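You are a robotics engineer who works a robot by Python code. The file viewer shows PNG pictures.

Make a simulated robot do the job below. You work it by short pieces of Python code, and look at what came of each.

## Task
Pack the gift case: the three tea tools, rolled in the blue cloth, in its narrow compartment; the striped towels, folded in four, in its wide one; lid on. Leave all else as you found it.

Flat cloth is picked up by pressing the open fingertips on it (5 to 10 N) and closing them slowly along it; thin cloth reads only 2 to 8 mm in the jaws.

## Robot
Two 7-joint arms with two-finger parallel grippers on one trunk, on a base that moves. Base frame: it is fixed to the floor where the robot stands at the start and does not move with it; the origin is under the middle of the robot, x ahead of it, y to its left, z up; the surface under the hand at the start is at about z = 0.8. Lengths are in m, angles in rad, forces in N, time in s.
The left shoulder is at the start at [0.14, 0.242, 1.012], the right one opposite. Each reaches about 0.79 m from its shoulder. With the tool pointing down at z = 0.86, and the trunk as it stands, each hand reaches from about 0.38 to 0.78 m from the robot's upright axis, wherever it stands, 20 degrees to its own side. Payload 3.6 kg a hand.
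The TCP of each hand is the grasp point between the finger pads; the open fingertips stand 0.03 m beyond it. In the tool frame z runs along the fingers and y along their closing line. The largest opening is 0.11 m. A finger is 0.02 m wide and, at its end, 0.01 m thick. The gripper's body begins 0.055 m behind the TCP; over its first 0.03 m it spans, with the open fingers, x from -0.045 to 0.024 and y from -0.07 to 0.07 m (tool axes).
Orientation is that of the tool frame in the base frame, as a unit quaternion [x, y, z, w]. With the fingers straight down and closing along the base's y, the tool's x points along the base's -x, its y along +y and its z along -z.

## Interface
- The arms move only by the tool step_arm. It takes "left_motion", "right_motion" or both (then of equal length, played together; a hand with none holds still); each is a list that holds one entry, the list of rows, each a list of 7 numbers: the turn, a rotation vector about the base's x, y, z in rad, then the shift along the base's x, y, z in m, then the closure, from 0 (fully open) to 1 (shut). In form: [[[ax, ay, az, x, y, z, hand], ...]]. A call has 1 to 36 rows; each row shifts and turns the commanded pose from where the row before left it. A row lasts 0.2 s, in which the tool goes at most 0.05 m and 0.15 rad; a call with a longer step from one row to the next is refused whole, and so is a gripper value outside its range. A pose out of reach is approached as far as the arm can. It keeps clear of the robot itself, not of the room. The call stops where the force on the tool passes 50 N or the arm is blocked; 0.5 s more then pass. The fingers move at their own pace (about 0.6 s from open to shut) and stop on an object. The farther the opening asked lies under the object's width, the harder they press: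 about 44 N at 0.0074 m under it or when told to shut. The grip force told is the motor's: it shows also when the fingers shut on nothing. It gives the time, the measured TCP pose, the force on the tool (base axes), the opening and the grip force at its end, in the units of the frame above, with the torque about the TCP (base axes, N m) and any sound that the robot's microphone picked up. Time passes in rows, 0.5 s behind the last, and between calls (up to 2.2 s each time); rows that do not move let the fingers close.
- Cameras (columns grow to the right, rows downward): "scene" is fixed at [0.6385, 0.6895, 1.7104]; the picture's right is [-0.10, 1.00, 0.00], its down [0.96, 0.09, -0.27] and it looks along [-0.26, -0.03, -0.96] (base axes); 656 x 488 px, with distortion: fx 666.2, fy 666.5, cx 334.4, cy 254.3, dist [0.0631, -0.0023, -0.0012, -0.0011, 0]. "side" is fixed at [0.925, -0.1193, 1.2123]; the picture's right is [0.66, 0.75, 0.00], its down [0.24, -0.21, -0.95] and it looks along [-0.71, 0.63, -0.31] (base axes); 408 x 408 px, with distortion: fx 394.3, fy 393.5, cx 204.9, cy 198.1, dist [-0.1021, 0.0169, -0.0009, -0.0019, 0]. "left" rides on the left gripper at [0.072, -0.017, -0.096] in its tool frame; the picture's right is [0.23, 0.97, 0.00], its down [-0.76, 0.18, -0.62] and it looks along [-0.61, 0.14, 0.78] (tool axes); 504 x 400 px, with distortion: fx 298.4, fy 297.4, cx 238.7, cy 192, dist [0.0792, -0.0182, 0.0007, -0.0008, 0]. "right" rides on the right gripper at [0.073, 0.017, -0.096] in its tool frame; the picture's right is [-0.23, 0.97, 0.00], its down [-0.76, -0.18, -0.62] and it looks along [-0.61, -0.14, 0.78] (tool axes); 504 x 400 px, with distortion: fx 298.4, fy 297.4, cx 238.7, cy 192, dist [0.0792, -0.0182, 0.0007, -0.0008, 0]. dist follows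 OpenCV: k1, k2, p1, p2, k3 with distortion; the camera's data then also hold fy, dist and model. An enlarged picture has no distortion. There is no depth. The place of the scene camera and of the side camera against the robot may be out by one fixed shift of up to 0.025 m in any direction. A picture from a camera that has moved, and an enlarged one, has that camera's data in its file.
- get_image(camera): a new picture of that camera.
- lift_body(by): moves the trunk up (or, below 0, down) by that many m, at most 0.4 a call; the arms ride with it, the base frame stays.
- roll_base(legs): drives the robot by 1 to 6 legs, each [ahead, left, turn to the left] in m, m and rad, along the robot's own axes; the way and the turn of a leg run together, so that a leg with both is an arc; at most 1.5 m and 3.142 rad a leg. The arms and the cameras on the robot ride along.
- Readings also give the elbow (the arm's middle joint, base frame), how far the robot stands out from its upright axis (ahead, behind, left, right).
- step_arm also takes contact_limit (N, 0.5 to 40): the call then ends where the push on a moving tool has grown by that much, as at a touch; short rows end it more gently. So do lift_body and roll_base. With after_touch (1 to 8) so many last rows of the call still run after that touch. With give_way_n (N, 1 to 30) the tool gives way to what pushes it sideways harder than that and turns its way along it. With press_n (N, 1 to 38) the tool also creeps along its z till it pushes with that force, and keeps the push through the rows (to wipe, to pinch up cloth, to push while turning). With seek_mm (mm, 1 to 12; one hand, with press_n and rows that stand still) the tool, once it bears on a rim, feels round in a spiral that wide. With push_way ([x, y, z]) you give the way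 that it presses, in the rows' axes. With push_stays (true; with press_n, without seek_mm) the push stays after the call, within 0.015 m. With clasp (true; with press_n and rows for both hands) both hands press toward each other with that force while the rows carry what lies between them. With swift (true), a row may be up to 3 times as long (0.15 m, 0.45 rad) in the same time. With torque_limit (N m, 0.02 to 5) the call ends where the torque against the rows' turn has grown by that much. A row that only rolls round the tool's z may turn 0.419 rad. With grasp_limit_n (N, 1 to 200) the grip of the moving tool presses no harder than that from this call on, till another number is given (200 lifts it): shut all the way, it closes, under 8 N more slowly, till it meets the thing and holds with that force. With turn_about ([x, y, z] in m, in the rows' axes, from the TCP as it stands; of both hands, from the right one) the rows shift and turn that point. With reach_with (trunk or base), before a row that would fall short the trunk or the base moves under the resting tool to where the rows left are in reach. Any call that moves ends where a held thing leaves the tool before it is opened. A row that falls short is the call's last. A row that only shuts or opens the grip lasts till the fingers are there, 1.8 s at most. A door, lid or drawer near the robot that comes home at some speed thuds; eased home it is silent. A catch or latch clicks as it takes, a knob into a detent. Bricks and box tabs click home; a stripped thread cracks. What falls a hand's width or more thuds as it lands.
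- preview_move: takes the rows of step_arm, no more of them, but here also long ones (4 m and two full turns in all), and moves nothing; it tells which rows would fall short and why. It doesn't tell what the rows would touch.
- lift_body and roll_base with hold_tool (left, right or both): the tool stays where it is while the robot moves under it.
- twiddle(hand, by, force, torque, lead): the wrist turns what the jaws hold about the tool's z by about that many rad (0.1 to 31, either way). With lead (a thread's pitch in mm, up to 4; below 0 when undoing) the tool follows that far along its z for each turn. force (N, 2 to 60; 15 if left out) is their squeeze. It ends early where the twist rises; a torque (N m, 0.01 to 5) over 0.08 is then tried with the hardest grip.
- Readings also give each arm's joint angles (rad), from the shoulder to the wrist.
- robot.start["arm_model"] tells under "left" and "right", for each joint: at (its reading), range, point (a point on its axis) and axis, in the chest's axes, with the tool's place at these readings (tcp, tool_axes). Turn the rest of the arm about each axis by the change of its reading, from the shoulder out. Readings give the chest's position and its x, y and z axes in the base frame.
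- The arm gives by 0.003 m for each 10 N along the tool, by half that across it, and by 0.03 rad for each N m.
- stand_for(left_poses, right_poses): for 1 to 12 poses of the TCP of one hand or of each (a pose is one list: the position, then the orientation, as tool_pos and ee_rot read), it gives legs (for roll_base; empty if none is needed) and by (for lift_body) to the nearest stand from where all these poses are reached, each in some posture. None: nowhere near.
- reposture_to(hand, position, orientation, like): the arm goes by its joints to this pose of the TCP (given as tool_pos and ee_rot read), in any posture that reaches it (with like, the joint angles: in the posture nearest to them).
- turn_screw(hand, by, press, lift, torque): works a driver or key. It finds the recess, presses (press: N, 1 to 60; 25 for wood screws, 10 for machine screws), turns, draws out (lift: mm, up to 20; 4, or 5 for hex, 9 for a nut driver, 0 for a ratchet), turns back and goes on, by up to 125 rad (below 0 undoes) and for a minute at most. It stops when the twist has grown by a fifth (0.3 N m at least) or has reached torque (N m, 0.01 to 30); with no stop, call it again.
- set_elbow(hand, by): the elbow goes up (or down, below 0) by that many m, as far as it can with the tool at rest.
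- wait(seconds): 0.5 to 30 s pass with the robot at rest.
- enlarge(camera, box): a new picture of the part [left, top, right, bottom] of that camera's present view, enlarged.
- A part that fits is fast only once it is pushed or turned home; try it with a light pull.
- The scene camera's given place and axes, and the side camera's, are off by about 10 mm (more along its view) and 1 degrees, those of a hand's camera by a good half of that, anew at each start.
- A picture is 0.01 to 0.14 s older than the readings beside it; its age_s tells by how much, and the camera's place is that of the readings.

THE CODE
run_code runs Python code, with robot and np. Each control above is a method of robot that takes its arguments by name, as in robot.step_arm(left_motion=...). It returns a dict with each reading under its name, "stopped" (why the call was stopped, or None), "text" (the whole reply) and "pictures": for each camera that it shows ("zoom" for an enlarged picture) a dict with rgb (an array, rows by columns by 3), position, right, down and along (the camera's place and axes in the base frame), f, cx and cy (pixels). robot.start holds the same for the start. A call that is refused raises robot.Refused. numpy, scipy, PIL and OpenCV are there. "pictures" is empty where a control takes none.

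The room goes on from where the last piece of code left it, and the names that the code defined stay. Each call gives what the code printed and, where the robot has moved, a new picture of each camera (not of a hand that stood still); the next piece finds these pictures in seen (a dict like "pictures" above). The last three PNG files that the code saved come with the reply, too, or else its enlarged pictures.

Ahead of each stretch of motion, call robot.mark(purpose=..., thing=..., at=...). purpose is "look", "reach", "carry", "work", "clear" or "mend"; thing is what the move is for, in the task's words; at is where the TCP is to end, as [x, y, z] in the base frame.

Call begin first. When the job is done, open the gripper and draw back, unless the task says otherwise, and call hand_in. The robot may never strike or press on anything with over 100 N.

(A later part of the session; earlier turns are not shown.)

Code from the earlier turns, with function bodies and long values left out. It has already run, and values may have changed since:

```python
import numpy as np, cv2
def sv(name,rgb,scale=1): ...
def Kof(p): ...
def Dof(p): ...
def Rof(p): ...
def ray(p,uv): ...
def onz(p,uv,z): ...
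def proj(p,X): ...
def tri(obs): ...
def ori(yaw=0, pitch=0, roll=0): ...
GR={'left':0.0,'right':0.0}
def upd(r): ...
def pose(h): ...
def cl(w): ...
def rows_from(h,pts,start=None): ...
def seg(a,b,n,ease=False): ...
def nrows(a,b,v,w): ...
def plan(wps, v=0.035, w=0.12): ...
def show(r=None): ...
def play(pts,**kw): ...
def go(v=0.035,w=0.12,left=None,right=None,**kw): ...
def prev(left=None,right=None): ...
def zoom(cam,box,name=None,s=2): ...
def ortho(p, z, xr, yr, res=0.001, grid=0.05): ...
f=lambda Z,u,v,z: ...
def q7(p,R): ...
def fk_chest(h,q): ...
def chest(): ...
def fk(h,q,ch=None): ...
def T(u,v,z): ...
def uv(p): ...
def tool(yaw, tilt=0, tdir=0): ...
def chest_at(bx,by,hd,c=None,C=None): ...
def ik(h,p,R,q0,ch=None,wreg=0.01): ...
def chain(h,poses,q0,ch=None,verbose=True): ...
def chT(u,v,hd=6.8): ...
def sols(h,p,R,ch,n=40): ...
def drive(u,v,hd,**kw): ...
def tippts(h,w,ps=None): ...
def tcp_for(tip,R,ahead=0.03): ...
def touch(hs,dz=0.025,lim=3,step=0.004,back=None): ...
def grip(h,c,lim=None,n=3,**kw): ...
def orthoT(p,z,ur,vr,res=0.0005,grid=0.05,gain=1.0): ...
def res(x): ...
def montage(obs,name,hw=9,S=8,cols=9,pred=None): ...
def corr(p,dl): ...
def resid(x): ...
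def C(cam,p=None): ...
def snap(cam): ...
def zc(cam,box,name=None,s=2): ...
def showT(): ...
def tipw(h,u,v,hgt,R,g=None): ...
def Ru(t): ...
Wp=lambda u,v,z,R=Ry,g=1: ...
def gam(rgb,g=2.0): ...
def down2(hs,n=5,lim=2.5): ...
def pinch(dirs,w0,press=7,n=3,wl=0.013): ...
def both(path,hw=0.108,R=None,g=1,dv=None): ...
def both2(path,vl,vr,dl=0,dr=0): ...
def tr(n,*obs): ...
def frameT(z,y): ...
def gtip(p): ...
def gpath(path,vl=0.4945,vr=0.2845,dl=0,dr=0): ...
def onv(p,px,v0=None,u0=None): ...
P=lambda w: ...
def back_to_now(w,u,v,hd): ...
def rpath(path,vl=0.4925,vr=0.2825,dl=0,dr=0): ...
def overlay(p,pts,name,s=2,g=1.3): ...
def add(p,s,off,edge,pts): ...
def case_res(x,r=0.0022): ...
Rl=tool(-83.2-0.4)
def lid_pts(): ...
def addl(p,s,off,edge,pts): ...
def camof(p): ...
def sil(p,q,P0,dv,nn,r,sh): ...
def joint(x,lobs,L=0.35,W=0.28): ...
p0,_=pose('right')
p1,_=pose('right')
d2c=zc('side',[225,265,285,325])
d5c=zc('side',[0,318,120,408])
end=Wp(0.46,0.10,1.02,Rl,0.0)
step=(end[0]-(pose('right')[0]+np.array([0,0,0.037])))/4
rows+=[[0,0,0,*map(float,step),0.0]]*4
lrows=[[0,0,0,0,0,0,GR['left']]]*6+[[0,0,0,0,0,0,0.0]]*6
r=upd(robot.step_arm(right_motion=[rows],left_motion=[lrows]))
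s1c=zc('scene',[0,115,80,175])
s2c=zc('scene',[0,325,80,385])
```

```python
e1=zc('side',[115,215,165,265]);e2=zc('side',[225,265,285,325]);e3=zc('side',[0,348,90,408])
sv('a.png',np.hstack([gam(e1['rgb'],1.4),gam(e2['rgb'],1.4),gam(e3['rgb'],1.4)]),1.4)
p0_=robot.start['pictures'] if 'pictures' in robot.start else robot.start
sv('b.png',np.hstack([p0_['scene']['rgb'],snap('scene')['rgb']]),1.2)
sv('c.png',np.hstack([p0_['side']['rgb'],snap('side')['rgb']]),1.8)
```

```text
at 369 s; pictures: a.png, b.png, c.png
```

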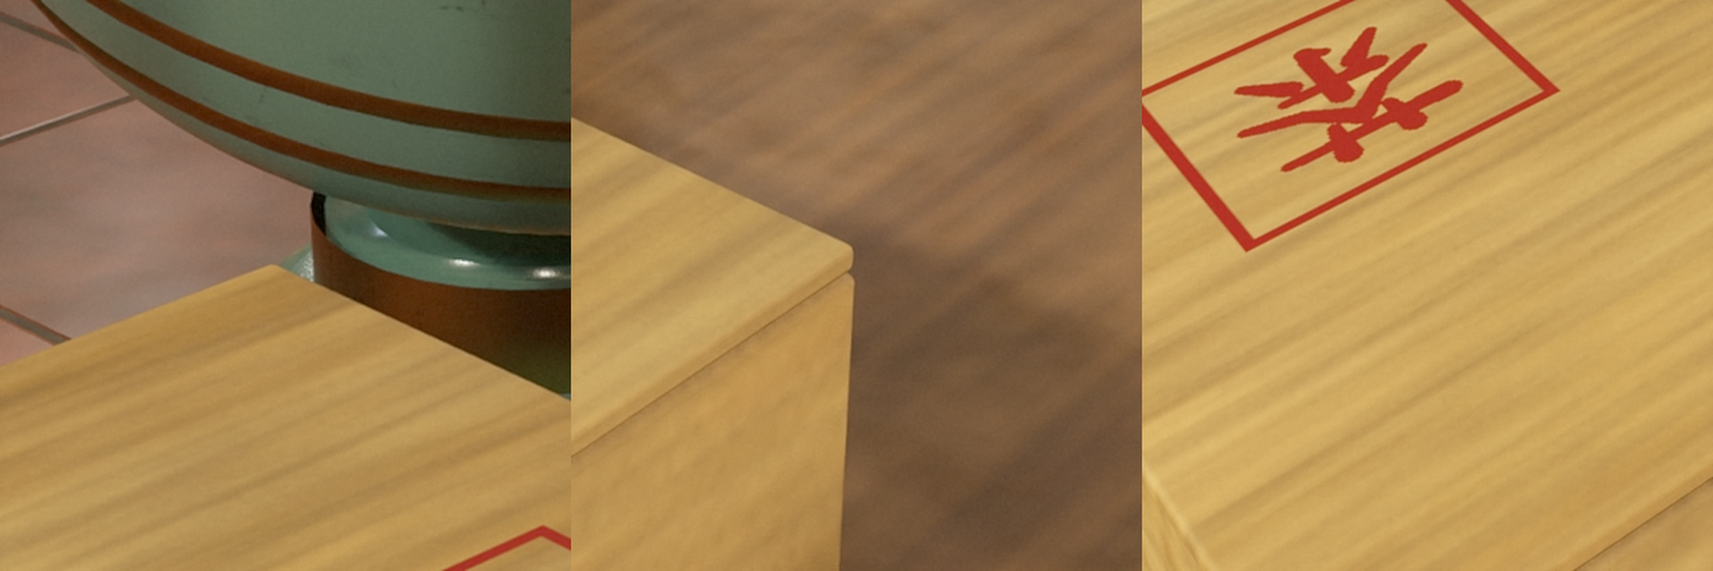

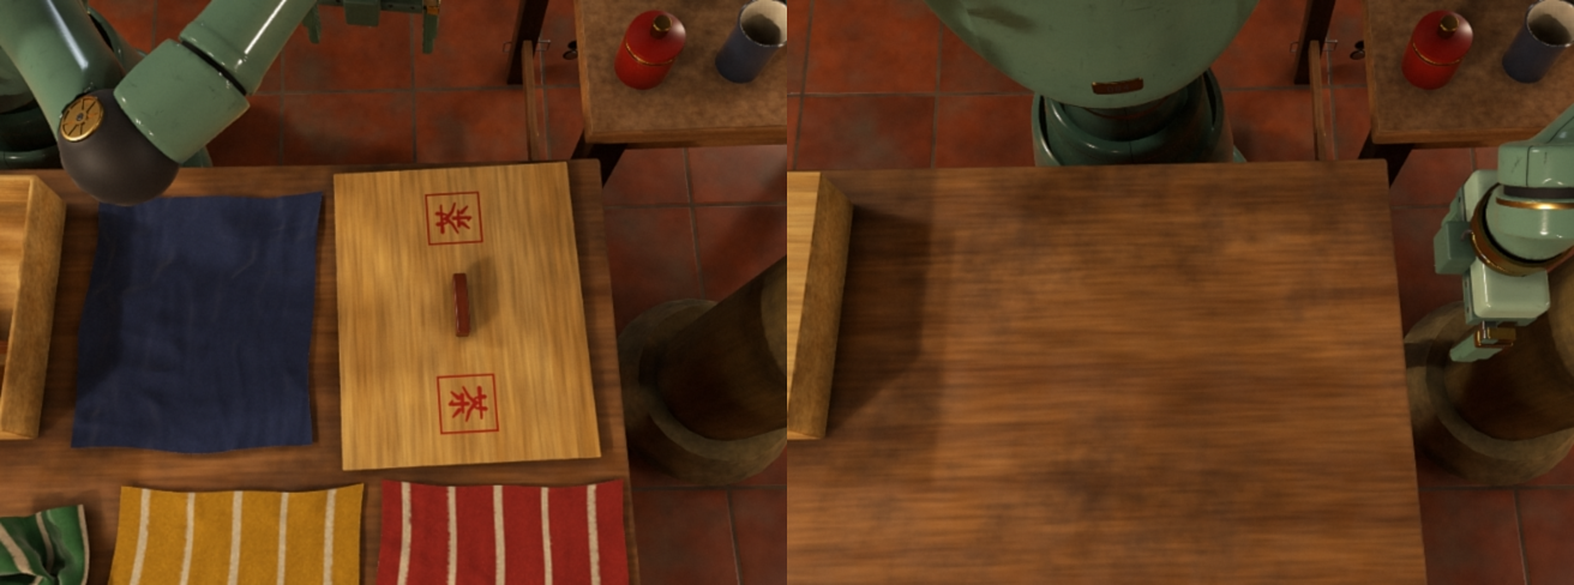

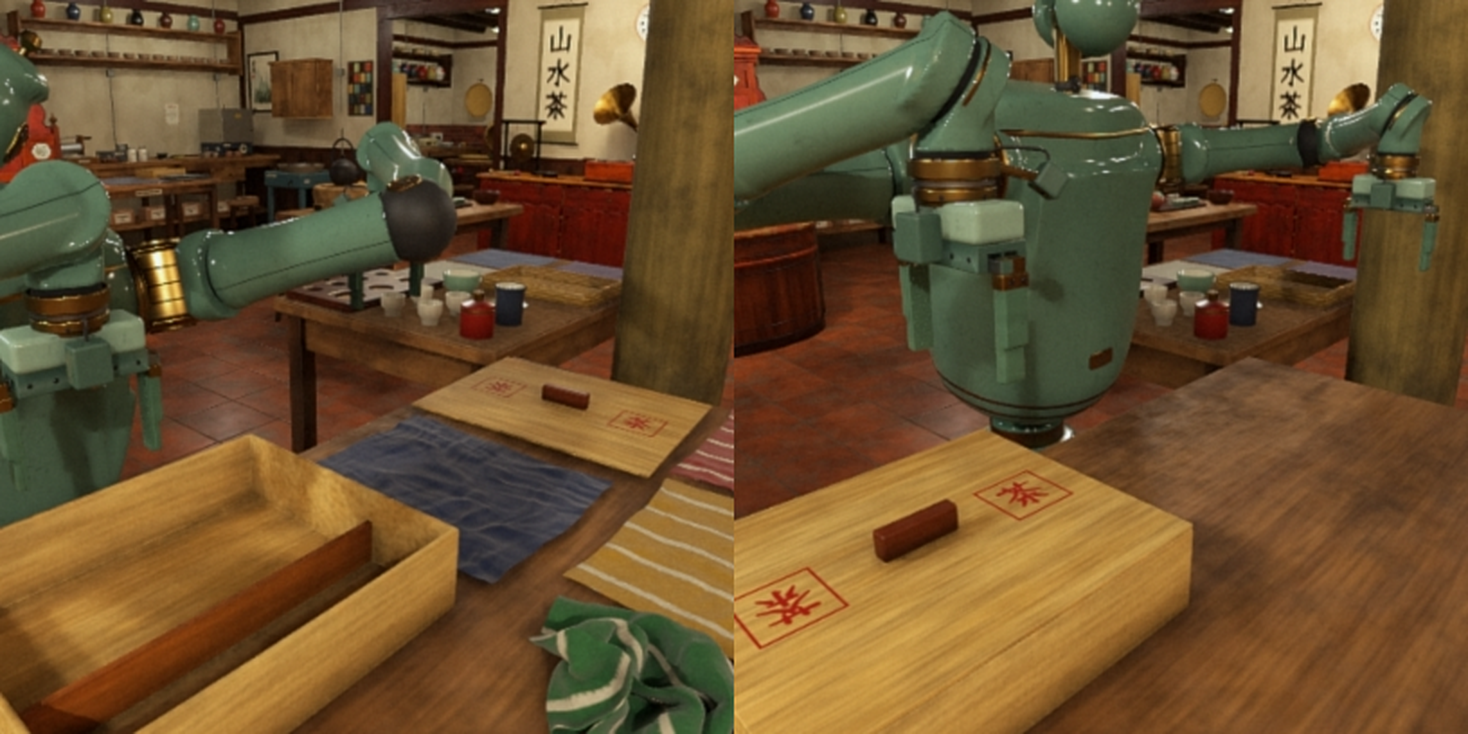

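Request:
hand_in()

```text
Handed in.
```

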